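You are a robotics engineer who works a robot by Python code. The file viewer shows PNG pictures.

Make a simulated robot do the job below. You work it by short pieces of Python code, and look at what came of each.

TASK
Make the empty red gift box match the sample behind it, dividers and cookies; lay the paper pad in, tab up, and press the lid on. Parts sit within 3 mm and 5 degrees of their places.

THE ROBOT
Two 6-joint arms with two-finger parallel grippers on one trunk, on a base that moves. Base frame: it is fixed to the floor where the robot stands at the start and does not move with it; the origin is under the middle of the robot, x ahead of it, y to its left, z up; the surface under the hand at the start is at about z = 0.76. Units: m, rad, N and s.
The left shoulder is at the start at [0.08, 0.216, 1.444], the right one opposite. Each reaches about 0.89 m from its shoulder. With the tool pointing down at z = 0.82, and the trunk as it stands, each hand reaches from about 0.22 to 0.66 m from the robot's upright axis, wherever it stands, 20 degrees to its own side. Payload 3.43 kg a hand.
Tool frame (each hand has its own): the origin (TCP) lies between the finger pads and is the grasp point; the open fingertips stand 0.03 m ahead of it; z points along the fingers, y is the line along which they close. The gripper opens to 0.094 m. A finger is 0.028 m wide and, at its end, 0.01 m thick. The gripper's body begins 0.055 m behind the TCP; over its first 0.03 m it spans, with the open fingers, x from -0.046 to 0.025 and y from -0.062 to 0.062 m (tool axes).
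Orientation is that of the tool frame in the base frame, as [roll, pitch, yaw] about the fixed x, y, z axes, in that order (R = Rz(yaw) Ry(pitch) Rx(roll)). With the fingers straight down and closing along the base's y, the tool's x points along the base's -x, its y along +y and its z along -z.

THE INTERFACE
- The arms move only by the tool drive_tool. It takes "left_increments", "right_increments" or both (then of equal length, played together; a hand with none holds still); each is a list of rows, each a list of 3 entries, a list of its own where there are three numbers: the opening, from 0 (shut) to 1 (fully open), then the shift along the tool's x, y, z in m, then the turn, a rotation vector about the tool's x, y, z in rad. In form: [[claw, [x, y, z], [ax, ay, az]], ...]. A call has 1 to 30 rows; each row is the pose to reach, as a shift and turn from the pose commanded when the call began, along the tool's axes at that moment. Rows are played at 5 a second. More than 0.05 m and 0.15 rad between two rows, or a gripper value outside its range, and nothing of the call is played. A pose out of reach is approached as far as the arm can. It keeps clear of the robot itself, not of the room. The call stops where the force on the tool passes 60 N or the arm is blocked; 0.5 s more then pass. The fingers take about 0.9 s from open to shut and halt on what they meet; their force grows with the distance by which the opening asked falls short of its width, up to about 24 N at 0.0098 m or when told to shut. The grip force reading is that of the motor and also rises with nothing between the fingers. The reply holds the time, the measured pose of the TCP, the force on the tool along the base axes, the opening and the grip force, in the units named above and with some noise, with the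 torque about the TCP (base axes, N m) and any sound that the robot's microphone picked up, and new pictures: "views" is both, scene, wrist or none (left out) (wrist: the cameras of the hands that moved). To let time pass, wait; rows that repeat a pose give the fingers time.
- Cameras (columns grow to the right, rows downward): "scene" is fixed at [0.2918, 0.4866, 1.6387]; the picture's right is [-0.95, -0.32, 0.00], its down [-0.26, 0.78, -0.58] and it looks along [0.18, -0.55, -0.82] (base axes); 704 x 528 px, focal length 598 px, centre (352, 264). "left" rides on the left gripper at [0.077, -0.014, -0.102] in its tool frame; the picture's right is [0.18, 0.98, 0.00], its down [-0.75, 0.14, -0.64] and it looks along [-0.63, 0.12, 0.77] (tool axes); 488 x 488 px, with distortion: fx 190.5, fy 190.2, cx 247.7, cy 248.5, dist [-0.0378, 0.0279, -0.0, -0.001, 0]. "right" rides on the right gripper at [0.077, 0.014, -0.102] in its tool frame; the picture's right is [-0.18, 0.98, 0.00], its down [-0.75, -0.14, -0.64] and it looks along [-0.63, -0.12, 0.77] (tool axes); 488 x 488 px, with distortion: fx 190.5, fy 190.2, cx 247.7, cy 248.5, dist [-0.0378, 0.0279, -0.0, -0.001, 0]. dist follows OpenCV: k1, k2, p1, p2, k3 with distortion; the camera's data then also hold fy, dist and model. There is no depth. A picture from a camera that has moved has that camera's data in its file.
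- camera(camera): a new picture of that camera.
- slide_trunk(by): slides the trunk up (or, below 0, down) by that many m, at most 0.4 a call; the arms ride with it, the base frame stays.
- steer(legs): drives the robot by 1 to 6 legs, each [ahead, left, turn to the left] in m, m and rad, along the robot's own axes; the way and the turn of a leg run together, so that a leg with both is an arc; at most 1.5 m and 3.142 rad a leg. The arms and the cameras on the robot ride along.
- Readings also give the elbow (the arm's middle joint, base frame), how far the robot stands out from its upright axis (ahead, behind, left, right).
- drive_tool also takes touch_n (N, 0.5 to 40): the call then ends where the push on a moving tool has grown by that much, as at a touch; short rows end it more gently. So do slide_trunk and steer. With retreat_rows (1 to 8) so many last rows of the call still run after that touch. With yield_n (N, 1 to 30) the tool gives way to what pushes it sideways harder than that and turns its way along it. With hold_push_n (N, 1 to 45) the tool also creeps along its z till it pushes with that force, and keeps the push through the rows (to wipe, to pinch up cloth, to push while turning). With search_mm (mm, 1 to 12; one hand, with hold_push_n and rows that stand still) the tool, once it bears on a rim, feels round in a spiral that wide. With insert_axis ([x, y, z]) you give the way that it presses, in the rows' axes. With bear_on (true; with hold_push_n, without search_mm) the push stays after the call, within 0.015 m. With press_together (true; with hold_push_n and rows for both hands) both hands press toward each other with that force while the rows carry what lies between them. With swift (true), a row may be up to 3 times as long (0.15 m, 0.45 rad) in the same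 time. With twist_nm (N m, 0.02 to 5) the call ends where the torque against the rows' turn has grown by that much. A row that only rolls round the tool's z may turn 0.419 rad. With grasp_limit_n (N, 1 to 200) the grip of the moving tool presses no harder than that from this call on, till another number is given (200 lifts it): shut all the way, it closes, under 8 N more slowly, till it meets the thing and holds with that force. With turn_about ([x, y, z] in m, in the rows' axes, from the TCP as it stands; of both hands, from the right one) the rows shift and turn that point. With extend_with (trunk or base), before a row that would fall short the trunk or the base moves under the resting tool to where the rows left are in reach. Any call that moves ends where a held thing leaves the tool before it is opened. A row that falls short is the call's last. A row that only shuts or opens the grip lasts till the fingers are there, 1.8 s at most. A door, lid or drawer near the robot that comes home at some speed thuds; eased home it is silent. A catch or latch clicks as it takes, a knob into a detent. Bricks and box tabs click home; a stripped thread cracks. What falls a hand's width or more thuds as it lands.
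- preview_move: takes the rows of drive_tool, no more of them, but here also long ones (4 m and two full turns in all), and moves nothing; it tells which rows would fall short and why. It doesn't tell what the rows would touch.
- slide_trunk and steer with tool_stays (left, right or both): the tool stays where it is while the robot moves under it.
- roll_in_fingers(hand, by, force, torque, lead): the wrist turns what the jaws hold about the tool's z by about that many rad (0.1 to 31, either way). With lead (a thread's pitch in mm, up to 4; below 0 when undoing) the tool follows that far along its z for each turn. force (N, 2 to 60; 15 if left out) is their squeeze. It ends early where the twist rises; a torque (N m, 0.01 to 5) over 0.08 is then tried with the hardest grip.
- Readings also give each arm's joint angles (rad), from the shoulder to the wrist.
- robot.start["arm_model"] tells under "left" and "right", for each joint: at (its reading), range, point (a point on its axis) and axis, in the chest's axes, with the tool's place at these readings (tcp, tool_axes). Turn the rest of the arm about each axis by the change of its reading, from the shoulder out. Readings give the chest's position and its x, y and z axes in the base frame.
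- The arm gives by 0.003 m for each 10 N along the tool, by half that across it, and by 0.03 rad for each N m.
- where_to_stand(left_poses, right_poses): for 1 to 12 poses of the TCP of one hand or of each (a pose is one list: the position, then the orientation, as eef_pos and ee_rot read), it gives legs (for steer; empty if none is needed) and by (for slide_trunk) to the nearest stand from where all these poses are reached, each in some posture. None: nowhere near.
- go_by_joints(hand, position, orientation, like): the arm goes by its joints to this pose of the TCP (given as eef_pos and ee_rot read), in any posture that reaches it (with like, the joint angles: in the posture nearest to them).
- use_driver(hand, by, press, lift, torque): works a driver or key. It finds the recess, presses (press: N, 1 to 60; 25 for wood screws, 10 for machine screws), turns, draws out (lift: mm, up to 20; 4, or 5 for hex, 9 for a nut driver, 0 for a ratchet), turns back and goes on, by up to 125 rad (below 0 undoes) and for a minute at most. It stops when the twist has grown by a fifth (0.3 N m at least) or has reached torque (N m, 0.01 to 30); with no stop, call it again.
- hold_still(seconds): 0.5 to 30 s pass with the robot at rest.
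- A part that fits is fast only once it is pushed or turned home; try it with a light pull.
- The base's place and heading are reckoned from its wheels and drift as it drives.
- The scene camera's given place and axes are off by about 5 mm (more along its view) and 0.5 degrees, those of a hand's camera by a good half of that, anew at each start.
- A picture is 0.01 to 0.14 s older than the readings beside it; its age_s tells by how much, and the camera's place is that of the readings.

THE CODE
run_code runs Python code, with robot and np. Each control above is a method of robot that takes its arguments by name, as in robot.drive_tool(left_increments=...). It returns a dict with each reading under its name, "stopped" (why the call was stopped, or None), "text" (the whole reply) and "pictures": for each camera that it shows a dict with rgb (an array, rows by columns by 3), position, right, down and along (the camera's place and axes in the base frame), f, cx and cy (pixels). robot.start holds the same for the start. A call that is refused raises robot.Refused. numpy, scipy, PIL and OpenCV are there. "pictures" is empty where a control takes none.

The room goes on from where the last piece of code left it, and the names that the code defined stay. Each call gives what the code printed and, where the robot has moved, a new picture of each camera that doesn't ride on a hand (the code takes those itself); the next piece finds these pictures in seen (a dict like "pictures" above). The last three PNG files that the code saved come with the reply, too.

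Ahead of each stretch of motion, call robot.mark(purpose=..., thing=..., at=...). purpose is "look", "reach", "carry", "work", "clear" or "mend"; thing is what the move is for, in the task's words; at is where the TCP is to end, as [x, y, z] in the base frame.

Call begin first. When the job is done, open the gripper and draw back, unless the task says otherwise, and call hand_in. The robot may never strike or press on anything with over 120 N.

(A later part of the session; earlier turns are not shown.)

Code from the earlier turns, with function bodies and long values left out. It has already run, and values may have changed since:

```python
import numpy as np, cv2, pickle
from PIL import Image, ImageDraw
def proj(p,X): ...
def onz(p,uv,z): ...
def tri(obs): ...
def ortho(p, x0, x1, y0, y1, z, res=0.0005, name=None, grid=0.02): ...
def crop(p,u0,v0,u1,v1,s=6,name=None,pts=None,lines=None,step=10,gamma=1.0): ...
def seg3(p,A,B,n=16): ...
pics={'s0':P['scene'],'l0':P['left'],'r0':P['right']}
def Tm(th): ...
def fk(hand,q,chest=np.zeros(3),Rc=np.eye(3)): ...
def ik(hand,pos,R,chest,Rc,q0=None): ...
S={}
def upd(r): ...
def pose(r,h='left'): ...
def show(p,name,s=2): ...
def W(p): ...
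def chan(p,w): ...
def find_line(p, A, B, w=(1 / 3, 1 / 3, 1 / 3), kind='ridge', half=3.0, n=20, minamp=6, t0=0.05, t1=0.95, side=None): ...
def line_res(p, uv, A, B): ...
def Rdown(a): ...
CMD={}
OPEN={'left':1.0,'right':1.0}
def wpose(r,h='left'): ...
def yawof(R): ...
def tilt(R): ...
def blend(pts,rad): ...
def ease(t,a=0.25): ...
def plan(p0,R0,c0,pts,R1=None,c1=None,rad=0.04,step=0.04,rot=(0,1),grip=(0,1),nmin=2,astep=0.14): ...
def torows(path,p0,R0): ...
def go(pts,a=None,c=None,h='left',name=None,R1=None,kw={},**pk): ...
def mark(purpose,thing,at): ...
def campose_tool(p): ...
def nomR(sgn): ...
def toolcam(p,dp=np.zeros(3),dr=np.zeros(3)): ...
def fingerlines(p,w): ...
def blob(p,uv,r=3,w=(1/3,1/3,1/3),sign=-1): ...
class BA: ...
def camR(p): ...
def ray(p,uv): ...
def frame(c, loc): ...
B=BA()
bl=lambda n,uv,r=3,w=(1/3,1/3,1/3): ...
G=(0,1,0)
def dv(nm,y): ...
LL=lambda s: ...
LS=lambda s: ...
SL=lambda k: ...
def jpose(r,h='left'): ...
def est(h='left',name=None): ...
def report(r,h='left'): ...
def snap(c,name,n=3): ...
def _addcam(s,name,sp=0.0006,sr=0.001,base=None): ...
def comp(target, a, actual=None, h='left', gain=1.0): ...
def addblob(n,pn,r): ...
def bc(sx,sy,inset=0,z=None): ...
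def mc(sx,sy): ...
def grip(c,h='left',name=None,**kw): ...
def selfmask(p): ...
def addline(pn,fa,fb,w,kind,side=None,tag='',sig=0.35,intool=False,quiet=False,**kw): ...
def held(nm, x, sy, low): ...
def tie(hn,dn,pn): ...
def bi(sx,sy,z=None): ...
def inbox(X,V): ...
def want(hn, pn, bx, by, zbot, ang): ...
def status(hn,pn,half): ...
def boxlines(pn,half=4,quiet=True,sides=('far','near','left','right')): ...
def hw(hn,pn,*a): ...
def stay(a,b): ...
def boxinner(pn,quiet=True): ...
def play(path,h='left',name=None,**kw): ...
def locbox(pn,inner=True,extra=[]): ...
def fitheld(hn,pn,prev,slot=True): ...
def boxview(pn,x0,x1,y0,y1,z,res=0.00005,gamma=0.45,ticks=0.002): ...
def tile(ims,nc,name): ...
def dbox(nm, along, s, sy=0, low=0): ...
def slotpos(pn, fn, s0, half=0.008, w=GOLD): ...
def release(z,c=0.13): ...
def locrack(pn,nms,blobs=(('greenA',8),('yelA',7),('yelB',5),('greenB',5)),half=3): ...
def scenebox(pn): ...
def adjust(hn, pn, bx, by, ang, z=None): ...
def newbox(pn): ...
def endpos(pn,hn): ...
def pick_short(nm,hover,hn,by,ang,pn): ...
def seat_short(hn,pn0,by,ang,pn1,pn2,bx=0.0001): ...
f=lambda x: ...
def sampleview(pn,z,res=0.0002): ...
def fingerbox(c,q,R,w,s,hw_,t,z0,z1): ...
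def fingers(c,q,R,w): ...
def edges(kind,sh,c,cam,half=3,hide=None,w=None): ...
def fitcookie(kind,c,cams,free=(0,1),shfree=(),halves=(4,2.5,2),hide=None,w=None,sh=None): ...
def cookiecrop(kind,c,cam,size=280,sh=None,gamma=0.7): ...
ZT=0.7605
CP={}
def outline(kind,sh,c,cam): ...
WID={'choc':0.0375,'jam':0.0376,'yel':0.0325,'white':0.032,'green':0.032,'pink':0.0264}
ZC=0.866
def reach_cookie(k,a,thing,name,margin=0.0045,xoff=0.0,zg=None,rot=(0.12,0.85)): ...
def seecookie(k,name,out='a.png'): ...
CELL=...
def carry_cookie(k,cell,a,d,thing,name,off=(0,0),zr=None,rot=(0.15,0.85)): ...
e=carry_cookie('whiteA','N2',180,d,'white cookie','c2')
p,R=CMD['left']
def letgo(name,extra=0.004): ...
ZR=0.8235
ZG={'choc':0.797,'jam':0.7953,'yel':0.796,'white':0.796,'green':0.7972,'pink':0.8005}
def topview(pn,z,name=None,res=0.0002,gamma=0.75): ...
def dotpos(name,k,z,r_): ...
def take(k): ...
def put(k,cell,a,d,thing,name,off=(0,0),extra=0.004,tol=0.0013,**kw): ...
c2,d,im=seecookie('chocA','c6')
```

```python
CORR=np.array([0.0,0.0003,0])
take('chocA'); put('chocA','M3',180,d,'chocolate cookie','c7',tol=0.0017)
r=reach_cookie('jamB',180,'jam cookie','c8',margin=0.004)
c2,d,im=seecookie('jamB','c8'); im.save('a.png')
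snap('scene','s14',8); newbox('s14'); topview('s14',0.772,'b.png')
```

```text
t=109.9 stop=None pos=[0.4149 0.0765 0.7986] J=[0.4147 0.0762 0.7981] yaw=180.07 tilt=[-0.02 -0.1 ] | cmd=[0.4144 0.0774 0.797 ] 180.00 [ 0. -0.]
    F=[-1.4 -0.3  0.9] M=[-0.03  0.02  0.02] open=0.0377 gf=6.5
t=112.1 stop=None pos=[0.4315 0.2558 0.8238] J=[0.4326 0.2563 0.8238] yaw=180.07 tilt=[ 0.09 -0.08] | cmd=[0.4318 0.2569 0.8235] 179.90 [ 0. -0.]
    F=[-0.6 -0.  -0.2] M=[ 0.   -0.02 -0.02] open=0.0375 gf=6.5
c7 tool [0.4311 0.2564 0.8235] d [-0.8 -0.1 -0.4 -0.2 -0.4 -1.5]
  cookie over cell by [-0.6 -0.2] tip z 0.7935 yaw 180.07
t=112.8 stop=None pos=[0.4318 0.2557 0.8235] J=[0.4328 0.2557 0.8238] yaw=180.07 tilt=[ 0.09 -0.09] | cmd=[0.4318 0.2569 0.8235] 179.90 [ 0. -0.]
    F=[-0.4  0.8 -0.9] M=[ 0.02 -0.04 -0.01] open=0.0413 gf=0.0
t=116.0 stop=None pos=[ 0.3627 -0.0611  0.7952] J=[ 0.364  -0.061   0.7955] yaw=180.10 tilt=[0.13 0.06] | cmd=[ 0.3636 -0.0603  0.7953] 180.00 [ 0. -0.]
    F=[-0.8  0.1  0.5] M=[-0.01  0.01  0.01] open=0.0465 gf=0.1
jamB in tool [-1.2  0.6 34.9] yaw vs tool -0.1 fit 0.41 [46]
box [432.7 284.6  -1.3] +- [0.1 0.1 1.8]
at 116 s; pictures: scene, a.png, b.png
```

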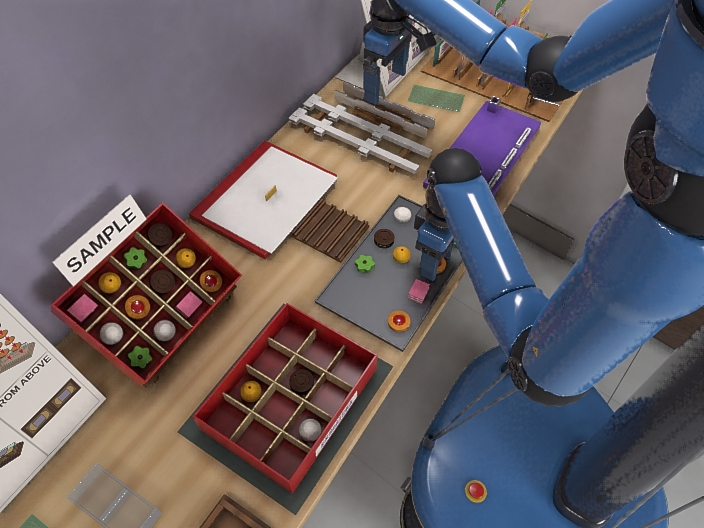

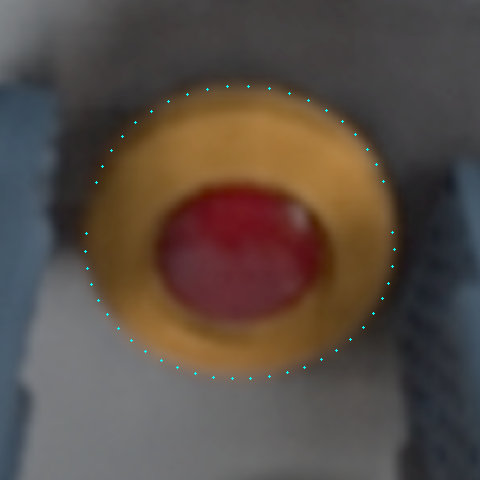

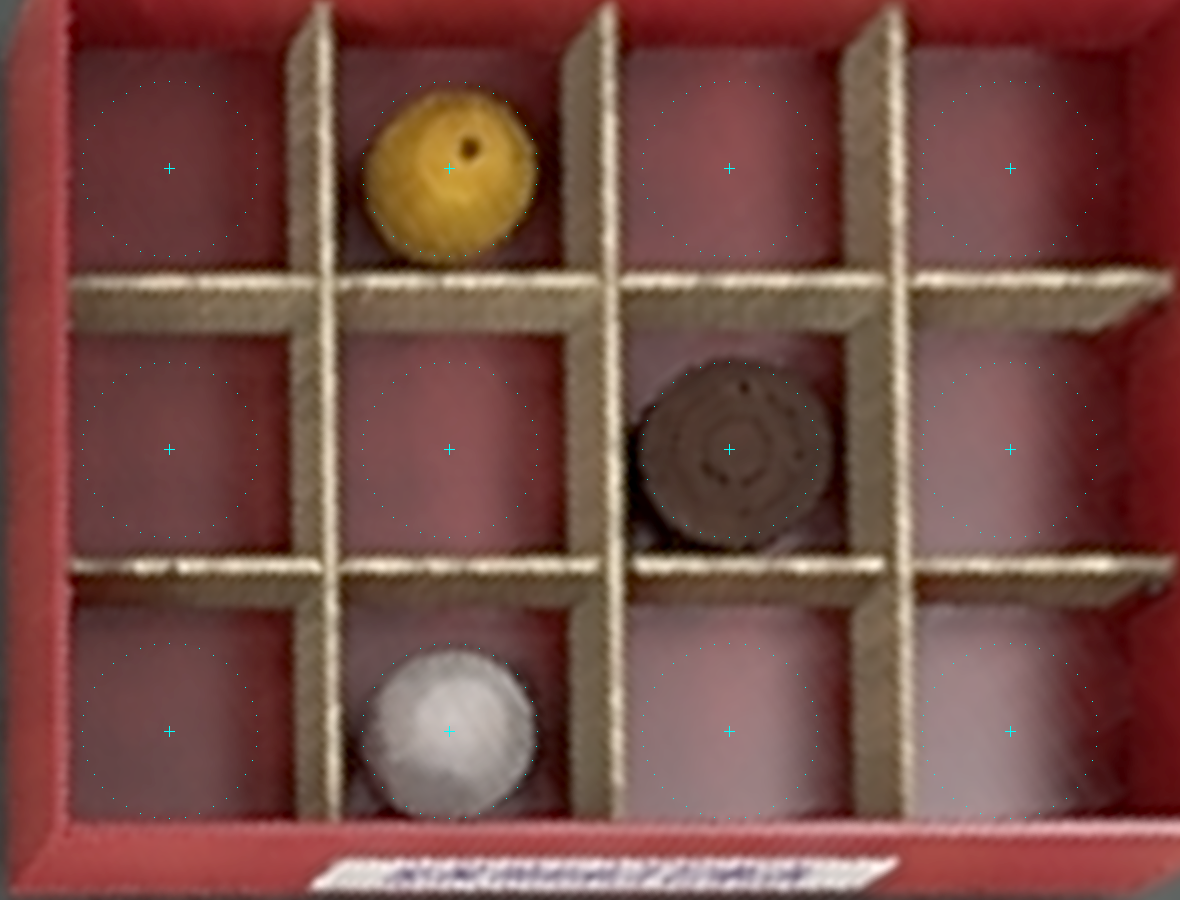

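```python
d[0]=-0.0007
CORR=np.array([0.0003,0.0005,0])
take('jamB'); put('jamB','M2',180,d,'jam cookie','c9',tol=0.0017)
r=reach_cookie('jamA',180,'jam cookie','c10',margin=0.004,xoff=0.009)
c2,d,im=seecookie('jamA','c10'); im.save('a.png')
snap('scene','s15',8); newbox('s15'); topview('s15',0.772,'b.png')
```

```text
t=117.3 stop=None pos=[ 0.3643 -0.0601  0.7963] J=[ 0.3644 -0.0609  0.7958] yaw=180.09 tilt=[0.01 0.  ] | cmd=[ 0.3636 -0.0603  0.7953] 180.00 [ 0. -0.]
    F=[-0.1 -0.8 -0.7] M=[-0.02  0.03  0.  ] open=0.037 gf=5.1
t=120.8 stop=None pos=[0.4325 0.3125 0.8208] J=[0.4329 0.3123 0.8224] yaw=180.09 tilt=[0.01 0.  ] | cmd=[0.4324 0.3131 0.8235] 179.92 [ 0. -0.]
    F=[0.  0.4 0.4] M=[-0.    0.01 -0.02] open=0.037 gf=5.4
c9 tool [0.4319 0.3124 0.8221] d [-1.3 -0.3  0.1  0.1 -0.3 -0.3]
  cookie over cell by [-0.2 -0.2] tip z 0.7921 yaw 180.15
t=121.6 stop=None pos=[0.4328 0.3126 0.8208] J=[0.4329 0.3123 0.8224] yaw=180.09 tilt=[0.01 0.  ] | cmd=[0.4324 0.3131 0.8235] 179.92 [ 0. -0.]
    F=[-0.8 -0.1  0.3] M=[-0.03 -0.01 -0.01] open=0.0411 gf=0.1
t=124.5 stop=None pos=[0.3665 0.0772 0.8039] J=[0.3657 0.0784 0.8034] yaw=180.03 tilt=[ 0.7  -0.77] | cmd=[0.3679 0.0773 0.7953] 180.00 [ 0. -0.]
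    F=[-4.8  2.2 24. ] M=[-0.49 -0.12 -0.09] open=0.0446 gf=0.1
jamA in tool [ 9.7  0.3 42.7] yaw vs tool -0.0 fit 0.09 [4]
box [432.7 284.6  -0.9] +- [0.1 0.1 1.8]
at 125 s; pictures: scene, a.png, b.png
```

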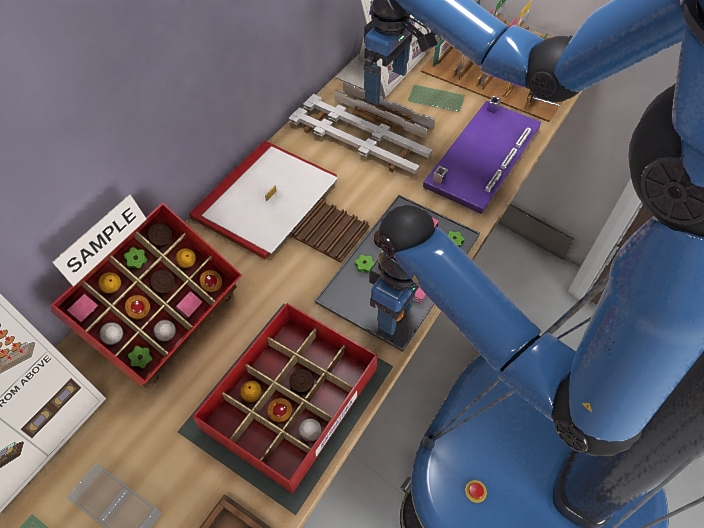

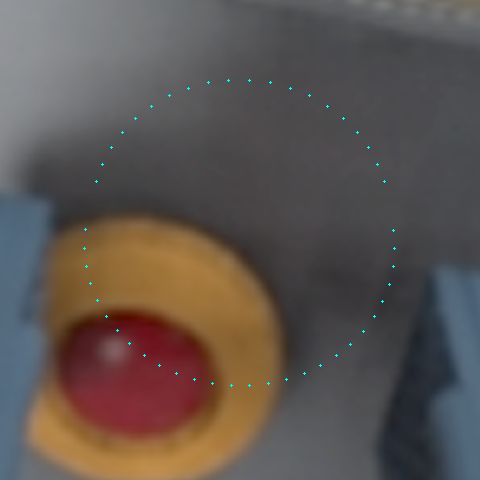

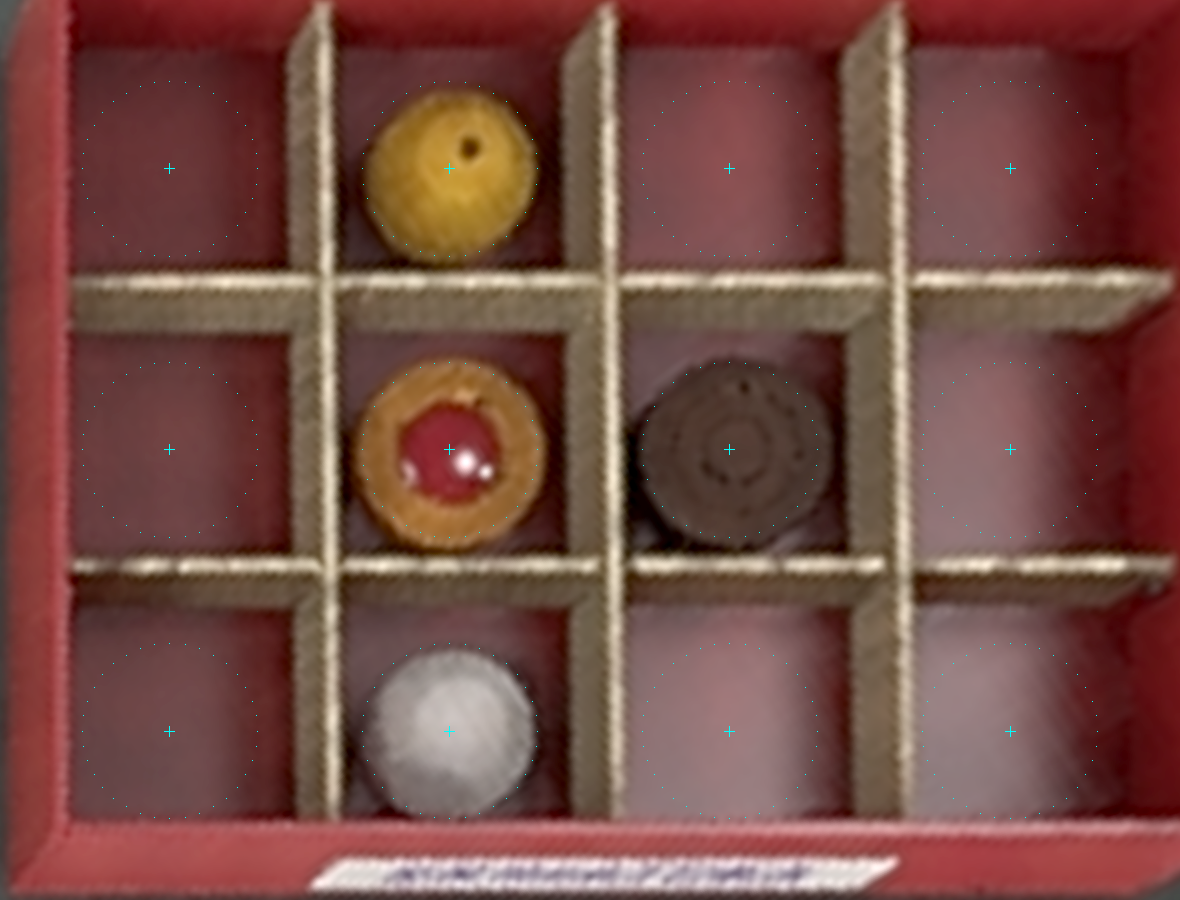

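```python
p,R=CMD['left']
mark('mend','jam cookie',[p[0],p[1],0.818])
r=go([[p[0],p[1],0.818]],step=0.012,name='c11')
snap('scene','s16',6)
tile([crop(pics[n],370,280,440,350,6,gamma=0.8) for n in('s11','s12','s13','s14','s15','s16')],3,'a.png')
show(pics['c11'],'b.png',3)
```

```text
t=125.7 stop=None pos=[0.3659 0.0771 0.8178] J=[0.3665 0.0768 0.8181] yaw=180.11 tilt=[0.1  0.09] | cmd=[0.3679 0.0773 0.818 ] 180.00 [ 0. -0.]
    F=[-0.2  0.4  0.1] M=[-0.01 -0.04  0.01] open=0.0448 gf=0.0
at 126 s; pictures: scene, a.png, b.png
```

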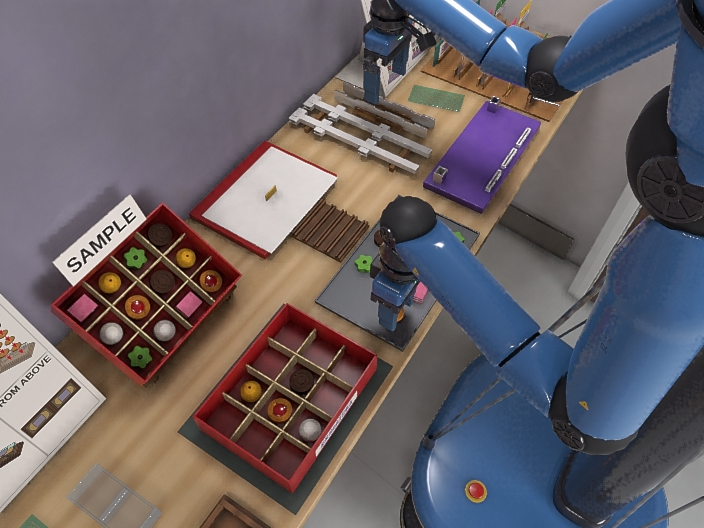

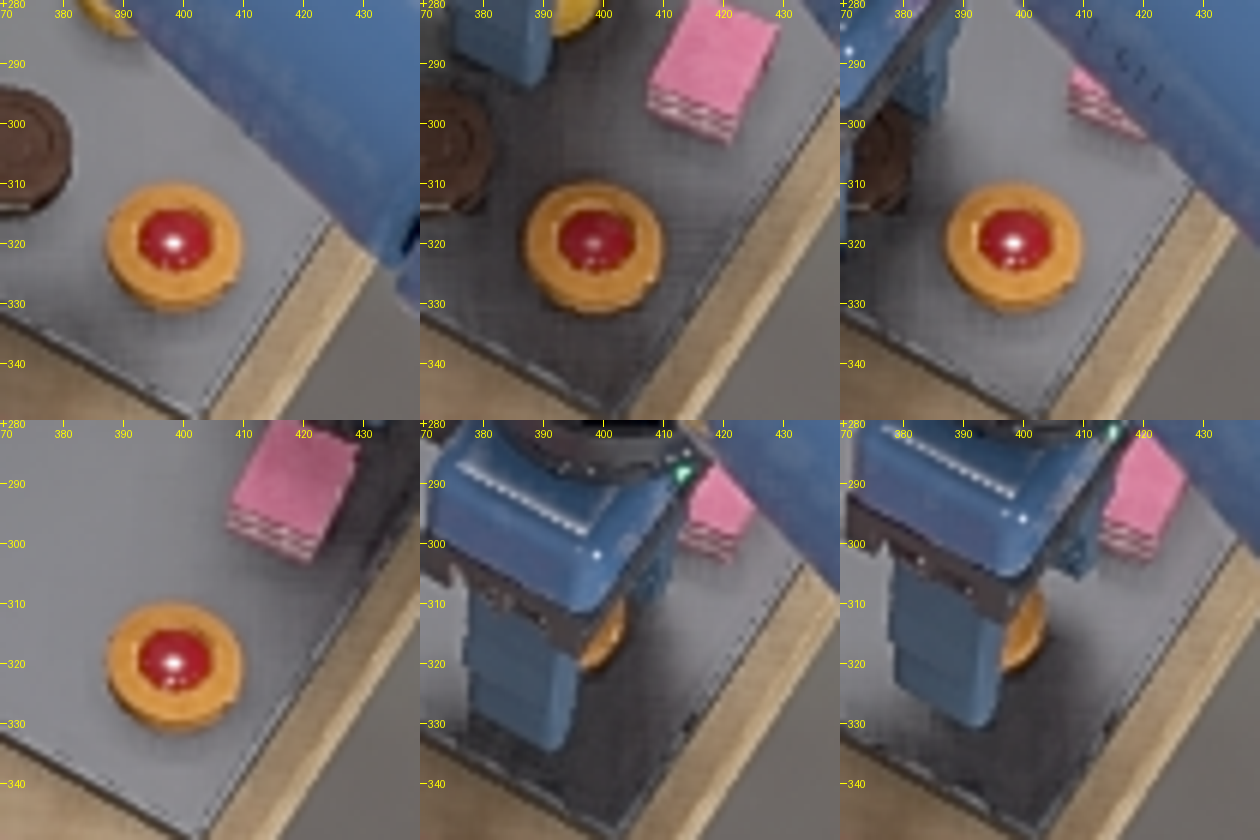

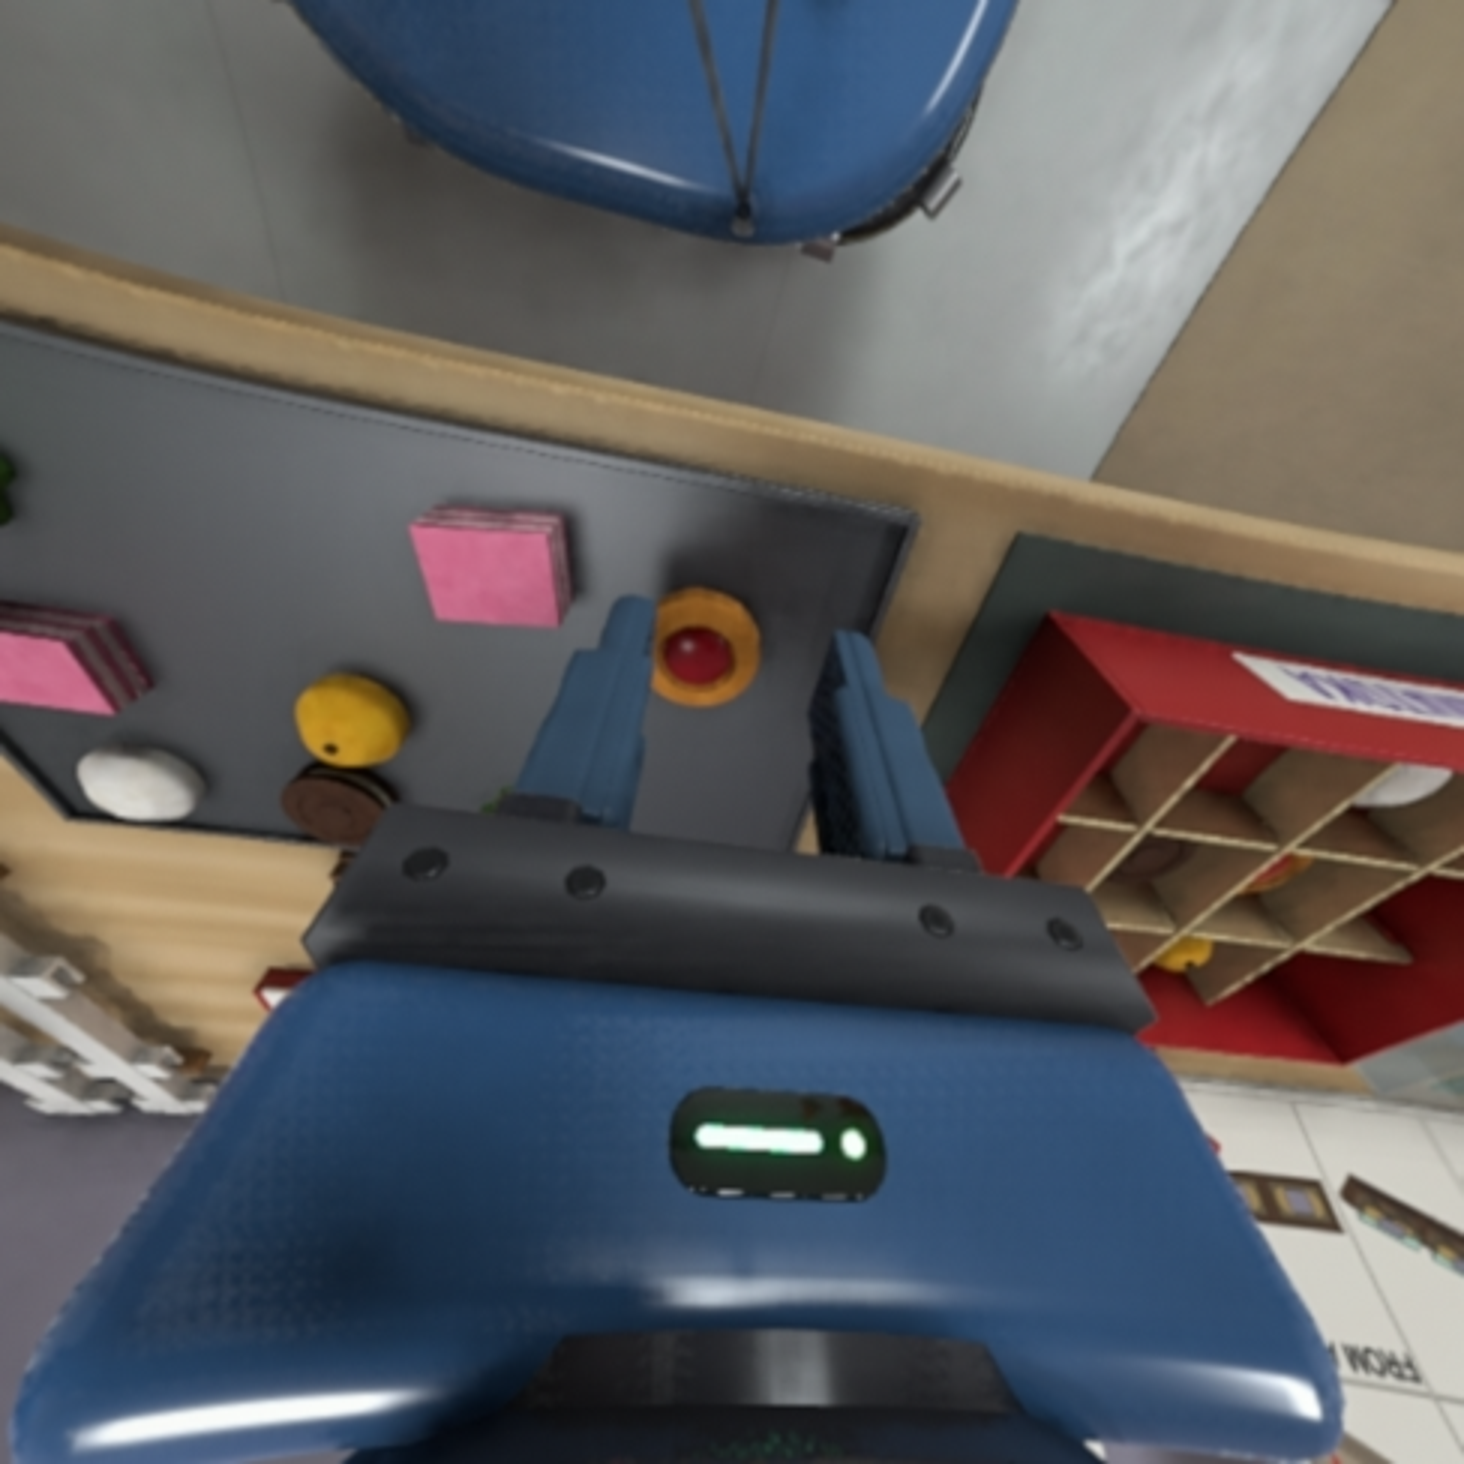

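```python
B.addcam('c11'); cam=B.cam('c11')
X=onz(cam,(234.5,216.5),0.7695); print(X)
c2,_,e,n=fitcookie('jam',[X[0],X[1],ZT,0],[cam]); print(c2,e,n)
c3,_,e,n=fitcookie('jam',c2,[B.cam('c10')]); print(c3,e,n)
CP['jamA']=('jam',c2,None)
for k in('pinkA','pinkB'):
    c_,_,e,n=fitcookie('pink',CP[k][1],[cam],free=(0,1,3)); print(k,c_,CP[k][1])
tile([cookiecrop('jam',c2,cam,480),cookiecrop('jam',c3,B.cam('c10'),480)],2,'a.png')
```

```text
[0.3754 0.0691 0.7695]
[0.378  0.0669 0.7605 0.    ] 0.3030444242218132 [33]
[0.3777 0.0669 0.7605 0.    ] 0.3136883890331292 [33]
pinkA [0.3608 0.0097 0.7605 0.1192] [0.3594 0.0092 0.7605 0.1201]
pinkB [ 0.4157 -0.1257  0.7605  0.0072] [ 0.4146 -0.1269  0.7605  0.0035]
at 126 s; pictures: a.png
```

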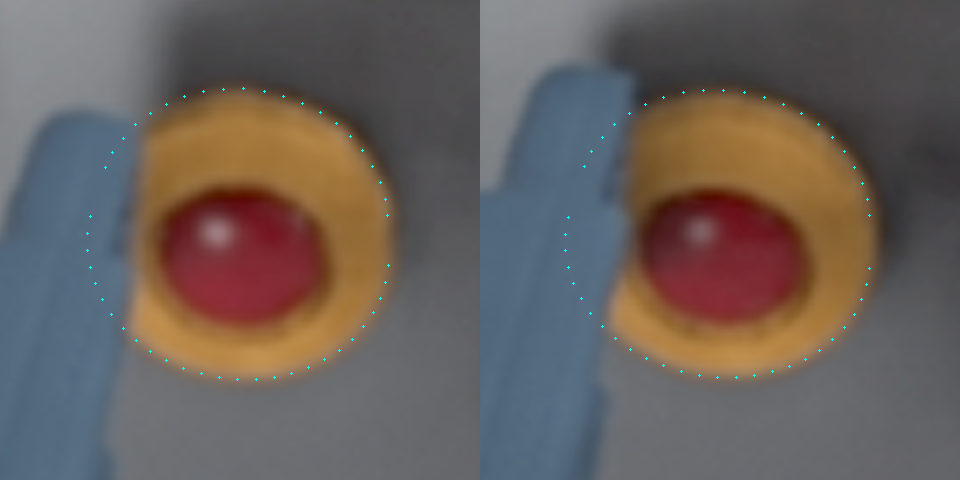

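```python
CP['jamA']=('jam',np.array([0.377,0.0667,ZT,0]),None)
def reach_cookie(k,a,thing,name,margin=0.0055,xoff=0.0,zg=None,rot=(0.12,0.85),pre=None):
    kind,c,_=CP[k]; R=Rdown(a); zg=zg or ZG[kind]; cl=(WID[kind]+2*margin)/0.094
    t=np.array([c[0],c[1],zg])-R[:,0]*xoff; p,R0=CMD['left']
    if pre is None: mark('reach',thing,t)
    up=lambda h:t+[0,0,h]
    if pre is None: path=plan(p,R0,OPEN['left'],[[p[0],p[1],ZC],[t[0],t[1],ZC],up(0.03)],R,cl,rad=0.025,rot=rot,grip=(0.15,0.6))
    else: path=plan(p,R0,OPEN['left'],[up(0.023)],R,cl,step=0.01)
    path+=[(up(h),R,cl) for h in([0.022] if pre is None else [])+[0.014,0.007,0.002,0]]
    return play(path,name=name)
r=reach_cookie('jamA',180,'jam cookie','c12',xoff=0.009,pre=True)
c2,d,im=seecookie('jamA','c12'); im.save('a.png')
```

```text
t=127.4 stop=None pos=[0.3846 0.065  0.7953] J=[0.3862 0.0649 0.7959] yaw=180.10 tilt=[0.21 0.05] | cmd=[0.386  0.0667 0.7953] 180.00 [0. 0.]
    F=[ 0.8  0.3 -0.1] M=[-0.02  0.    0.  ] open=0.0479 gf=0.0
jamA in tool [ 7.   1.7 35.3] yaw vs tool -0.1 fit 0.37 [45]
at 127 s; pictures: scene, a.png
```

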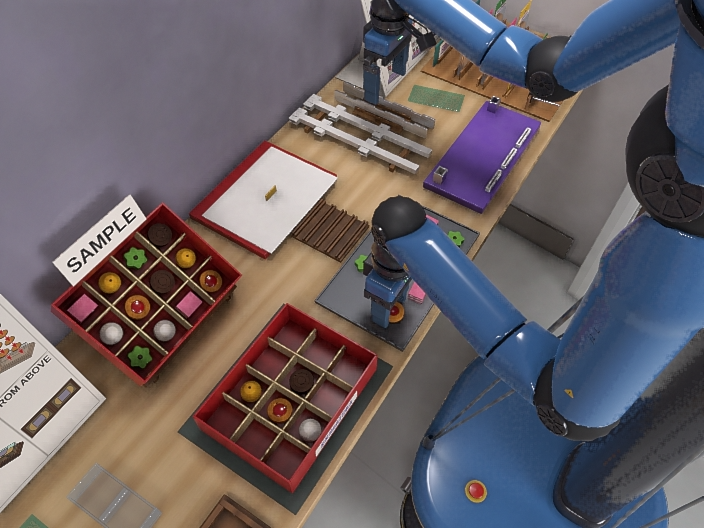

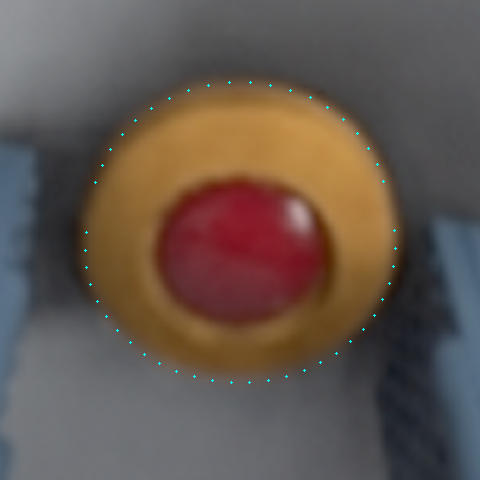

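```python
def carry_cookie(k,cell,a,d,thing,name,off=(0,0),zr=None,rot=(0.15,0.85)):
    V=B.vals(); R=Rdown(a+np.degrees(V['box'][2])); c=frame(V['box'],list(CELL[cell]+np.array(off))+[zr or ZR])
    t=c-R[:,0]*d[0]; p,R0=CMD['left']
    mark('carry',thing,t); t=t+CORR; up=lambda h:t+[0,0,h]
    path=plan(p,R0,0.0,[[p[0],p[1],ZC],[t[0],t[1],ZC],up(0.033)],R,0.0,rad=0.025,rot=rot)+[(up(h),R,0.0) for h in(0.027,0.018,0.009,0.003,0)]
    r=play(path,name=name)
    locbox(name,inner=False); q,R=B.tool(name); X=inbox(q+R@np.array([d[0],0,0.03]),V)
    print('  cookie over cell by',((X[:2]-CELL[cell])*1000).round(1),'tip z',X[2].round(4),'yaw',round(yawof(R)-np.degrees(V['box'][2]),2))
    return X[:2]-CELL[cell]-np.array(off)
take('jamA'); snap('left','c12g')['mask']=selfmask(pics['c12g'])
c2,d,im=seecookie('jamA','c12g'); d[0]+=0.0005
assert 0.006<d[0]<0.011
e=carry_cookie('jamA','N4',225,d,'jam cookie','c13',off=(0.0007,0.0007))
show(pics['c13'],'a.png',3)
```

```text
t=129.0 stop=None pos=[0.3845 0.0661 0.7951] J=[0.385  0.0652 0.795 ] yaw=180.05 tilt=[0.04 0.11] | cmd=[0.386  0.0667 0.7953] 180.00 [0. 0.]
    F=[0.1 0.1 0.6] M=[ 0.02 -0.04  0.  ] open=0.0369 gf=5.9
Traceback (most recent call last):
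  File "code77", line 11, in <module>
    take('jamA'); snap('left','c12g')['mask']=selfmask(pics['c12g'])
                                                       ~~~~^^^^^^^^
KeyError: 'c12g'
at 129 s; pictures: scene
```

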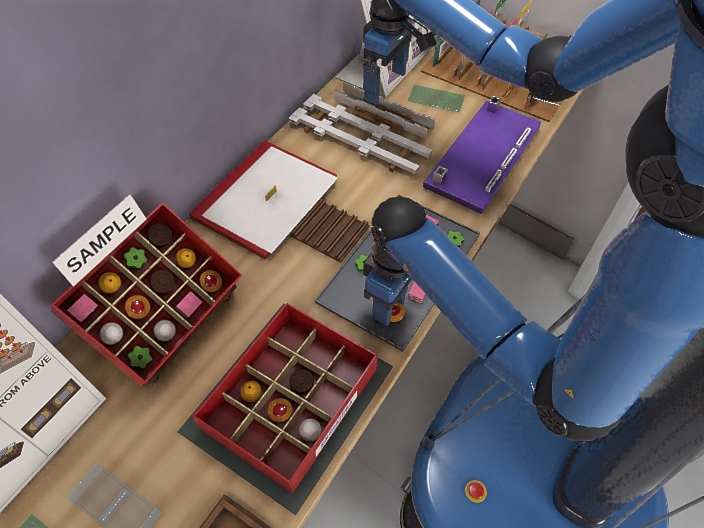

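```python
def snapl(n):
    p=snap('left',n); p['mask']=selfmask(p); return p
snapl('c12g')
c2,d,im=seecookie('jamA','c12g'); d[0]+=0.0005
assert 0.006<d[0]<0.011
e=carry_cookie('jamA','N4',225,d,'jam cookie','c13',off=(0.0007,0.0007))
show(pics['c13'],'a.png',3)
```

```text
jamA in tool [ 7.1  0.7 34.7] yaw vs tool -0.0 fit 0.24 [32]
t=132.5 stop=None pos=[0.3819 0.2061 0.8233] J=[0.3821 0.2054 0.8231] yaw=225.05 tilt=[ 0.36 -0.06] | cmd=[0.3828 0.2072 0.8235] 224.95 [0. 0.]
    F=[ 1.1 -1.1  0.1] M=[-0.   -0.02  0.01] open=0.0369 gf=6.1
c13 tool [0.3825 0.2061 0.8231] d [ 0.   0.1  0.   0.  -0.   0.1]
  cookie over cell by [1. 0.] tip z 0.7931 yaw 225.1
at 133 s; pictures: scene, a.png
```

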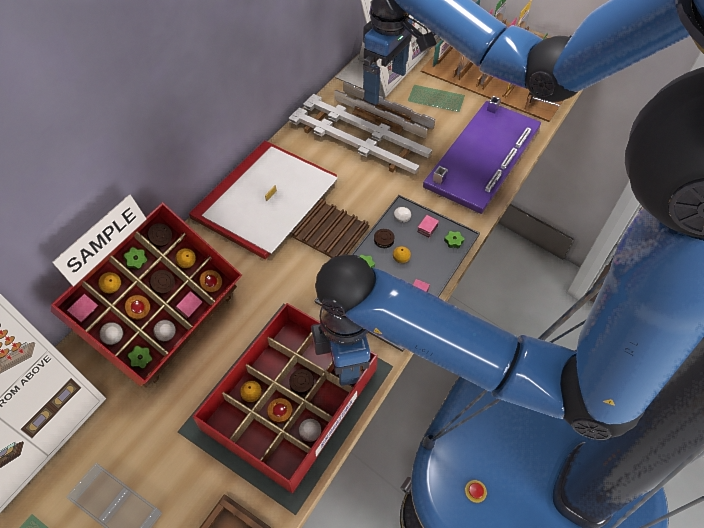

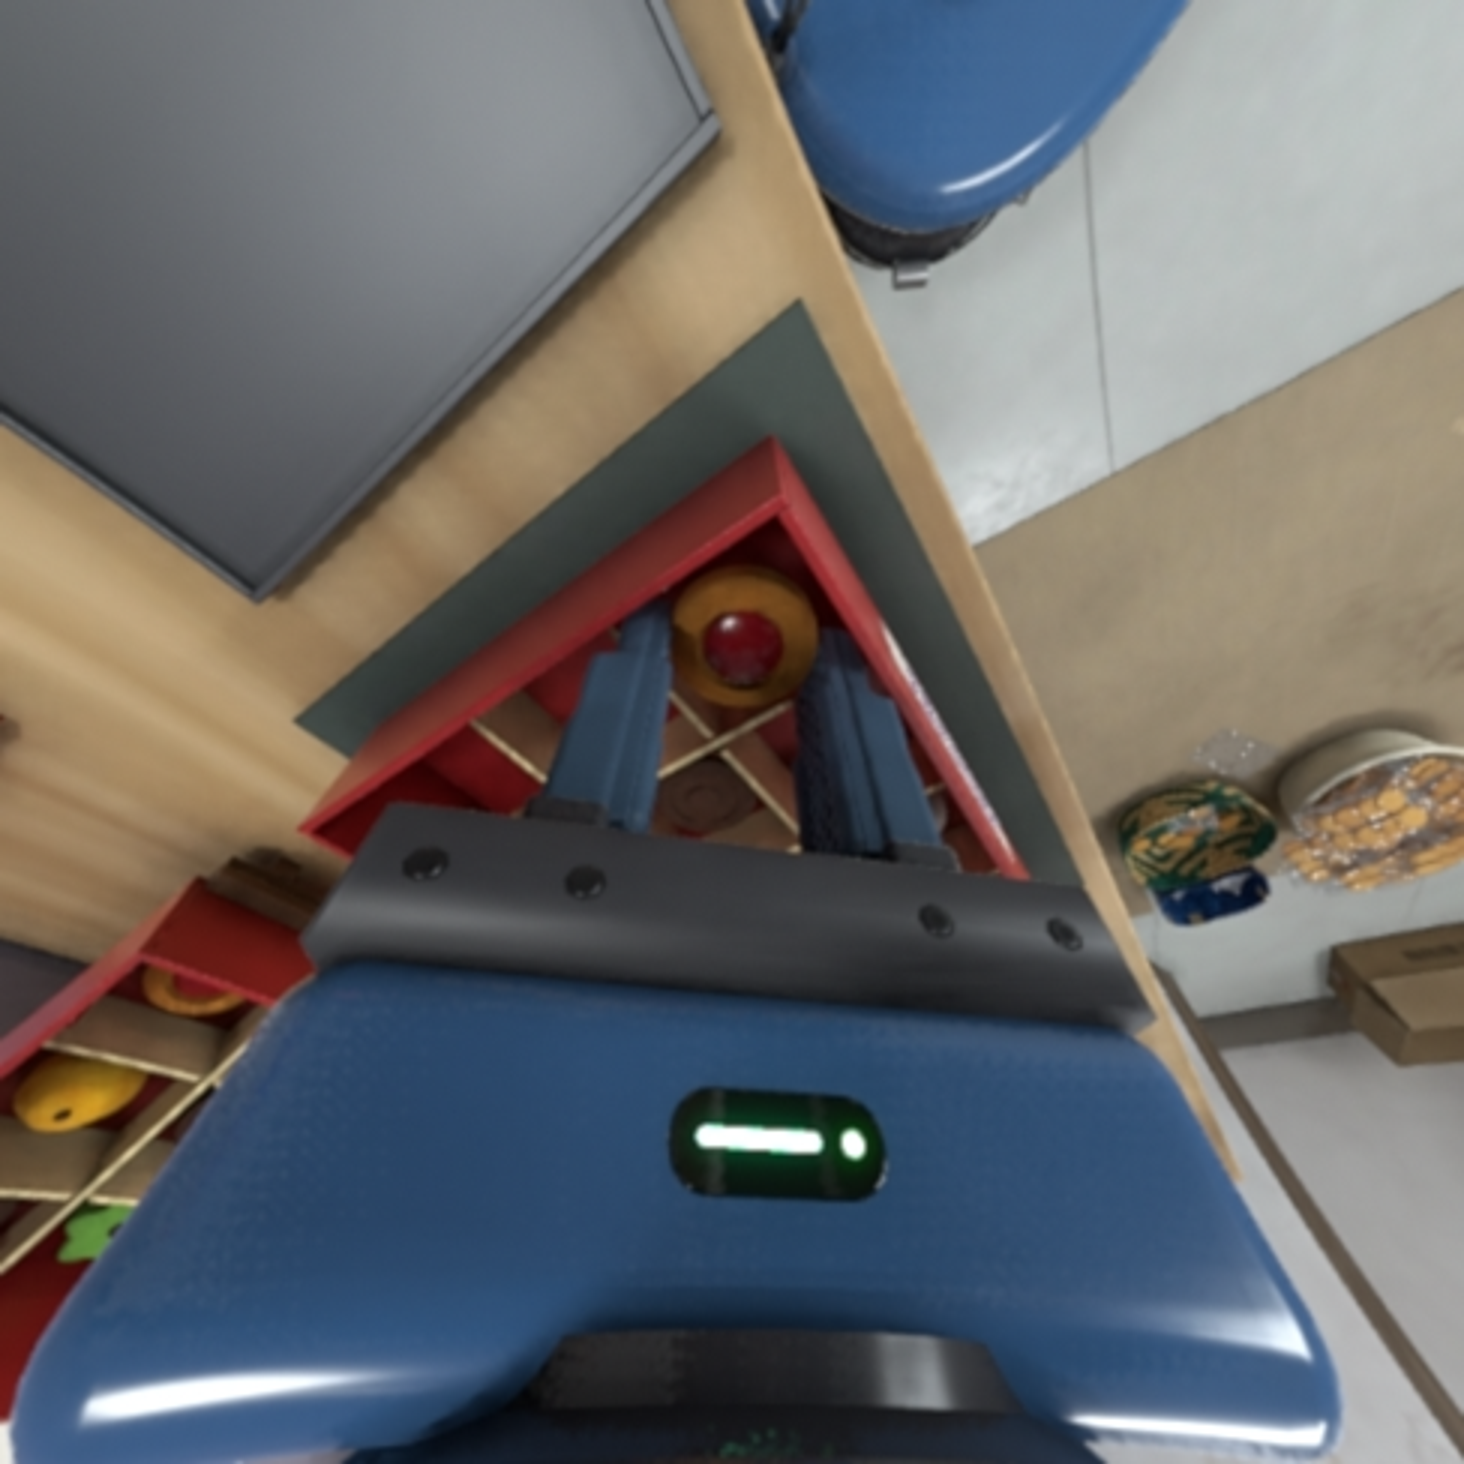

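```python
def rise(hs=(0.004,0.012,0.022,0.031)):
    p,R=CMD['left']; return [(p+[0,0,h],R,OPEN['left']) for h in hs]
def reach_cookie(k,a,thing,name,margin=0.0055,xoff=0.0,zg=None,rot=(0.08,0.85)):
    kind,c,_=CP[k]; R=Rdown(a); zg=zg or ZG[kind]; cl=(WID[kind]+2*margin)/0.094
    t=np.array([c[0],c[1],zg])-R[:,0]*xoff; mark('reach',thing,t)
    up=lambda h:t+[0,0,h]
    path=rise(); p,R0,c0=path[-1]
    path+=plan(p,R0,c0,[[p[0],p[1],ZC],[t[0],t[1],ZC],up(0.03)],R,cl,rad=0.025,rot=rot,grip=(0.1,0.6))
    path+=[(up(h),R,cl) for h in(0.023,0.015,0.007,0.002,0)]
    r=play(path,name=name); assert abs(S['left_wrist_force'][2])<3
    return r
mark('clear','jam cookie',CMD['left'][0]); letgo('c13r',0.0033)
r=reach_cookie('chocB',180,'chocolate cookie','c14',margin=0.005,xoff=-0.0085)
c2,d,im=seecookie('chocB','c14'); im.save('a.png')
snap('scene','s17',8); newbox('s17'); topview('s17',0.772,'b.png')
```

```text
t=133.2 stop=None pos=[0.3823 0.2062 0.8236] J=[0.3828 0.2055 0.8237] yaw=225.04 tilt=[ 0.36 -0.06] | cmd=[0.3828 0.2072 0.8235] 224.95 [0. 0.]
    F=[-0.2  0.3 -0.3] M=[-0.01  0.02 -0.01] open=0.0396 gf=0.0
t=137.5 stop=None pos=[ 0.4611 -0.0595  0.7955] J=[ 0.4618 -0.0609  0.7979] yaw=180.11 tilt=[ 0.54 -0.  ] | cmd=[ 0.4607 -0.0588  0.797 ] 180.00 [0. 0.]
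    F=[ 0.1  0.2 -1.2] M=[-0.    0.02 -0.06] open=0.0468 gf=0.1
chocB in tool [-10.    1.4  36.3] yaw vs tool -0.1 fit 0.19 [37]
box [432.7 284.6  -1.2] +- [0.1 0.1 1.8]
at 138 s; pictures: scene, a.png, b.png
```

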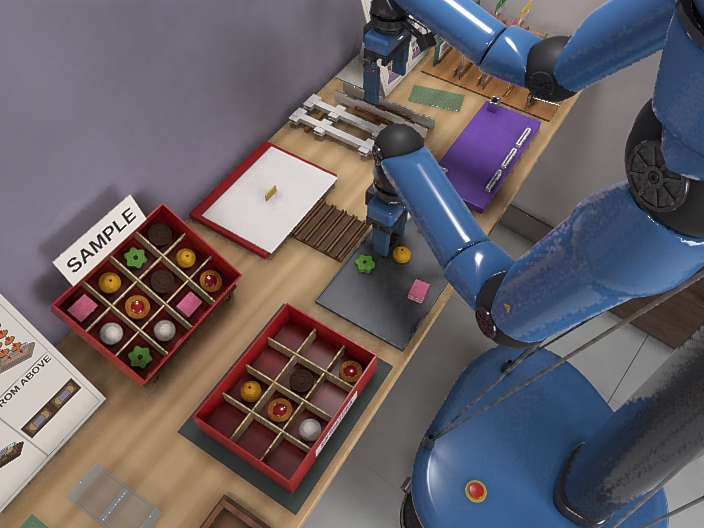

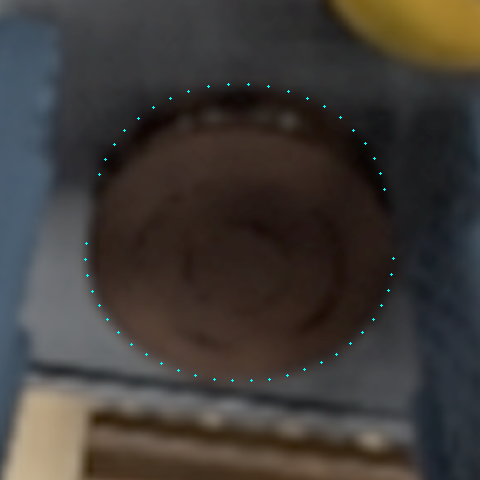

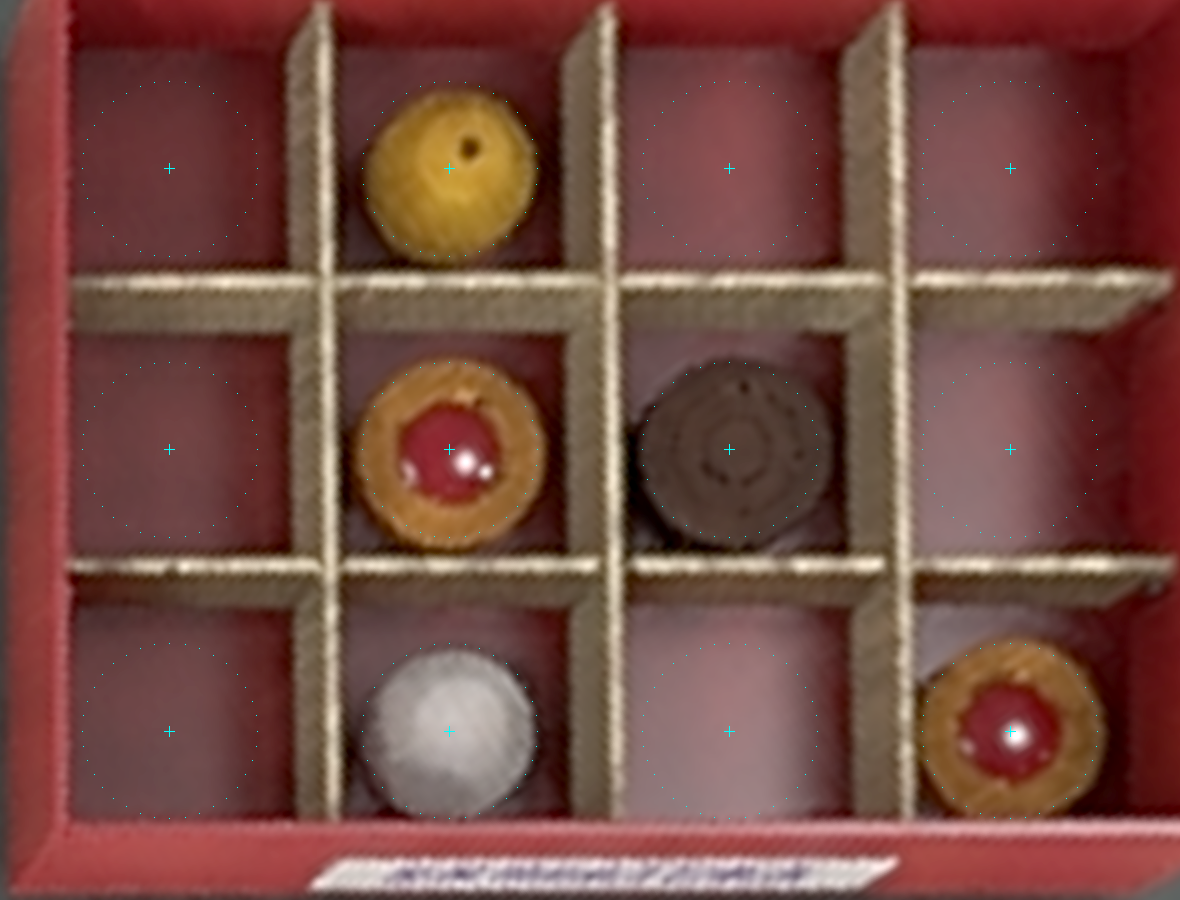

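```python
take('chocB'); d[0]=-0.0094
put('chocB','F4',135,d,'chocolate cookie','c15',off=(-0.0004,0.0004),extra=0.0033,tol=0.0017)
r=reach_cookie('yelB',90,'yellow cookie','c16')
B.addcam('c16'); d=dotpos('c16','yelB',0.7837,5); show(pics['c16'],'a.png',2)
snap('scene','s18',8); newbox('s18'); topview('s18',0.772,'b.png')
```

```text
t=138.9 stop=None pos=[ 0.4612 -0.0612  0.7961] J=[ 0.4612 -0.061   0.7967] yaw=180.10 tilt=[0.29 0.02] | cmd=[ 0.4607 -0.0588  0.797 ] 180.00 [0. 0.]
    F=[-0.3  0.2  0.3] M=[0.01 0.03 0.  ] open=0.0376 gf=6.0
t=142.6 stop=None pos=[0.4827 0.2065 0.8236] J=[0.483  0.207  0.8233] yaw=134.94 tilt=[ 0.32 -0.25] | cmd=[0.482  0.2081 0.8235] 134.93 [0. 0.]
    F=[-0.2  0.4 -0.3] M=[-0.01  0.03  0.  ] open=0.0376 gf=6.4
c15 tool [0.4825 0.2083 0.8227] d [-0.3  0.7 -0.8  0.1 -0.2 -0.3]
  cookie over cell by [0.5 0.9] tip z 0.7928 yaw 134.99
t=143.2 stop=None pos=[0.4825 0.2081 0.8237] J=[0.4837 0.2063 0.8247] yaw=134.83 tilt=[ 0.32 -0.25] | cmd=[0.482  0.2081 0.8235] 134.93 [0. 0.]
    F=[-0.6  0.  -0.4] M=[0.02 0.   0.01] open=0.0405 gf=0.0
t=147.5 stop=None pos=[ 0.4231 -0.043   0.7948] J=[ 0.4247 -0.0446  0.7957] yaw=89.84 tilt=[ 0.28 -0.32] | cmd=[ 0.4233 -0.0431  0.796 ] 90.00 [0. 0.]
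    F=[-0.1  0.5  0.3] M=[-0.01 -0.02 -0.01] open=0.0432 gf=0.0
yelB dot in tool [-0.3 -0.5 11.3]
box [432.7 284.6  -1.7] +- [0.1 0.1 1.8]
at 147 s; pictures: scene, a.png, b.png
```

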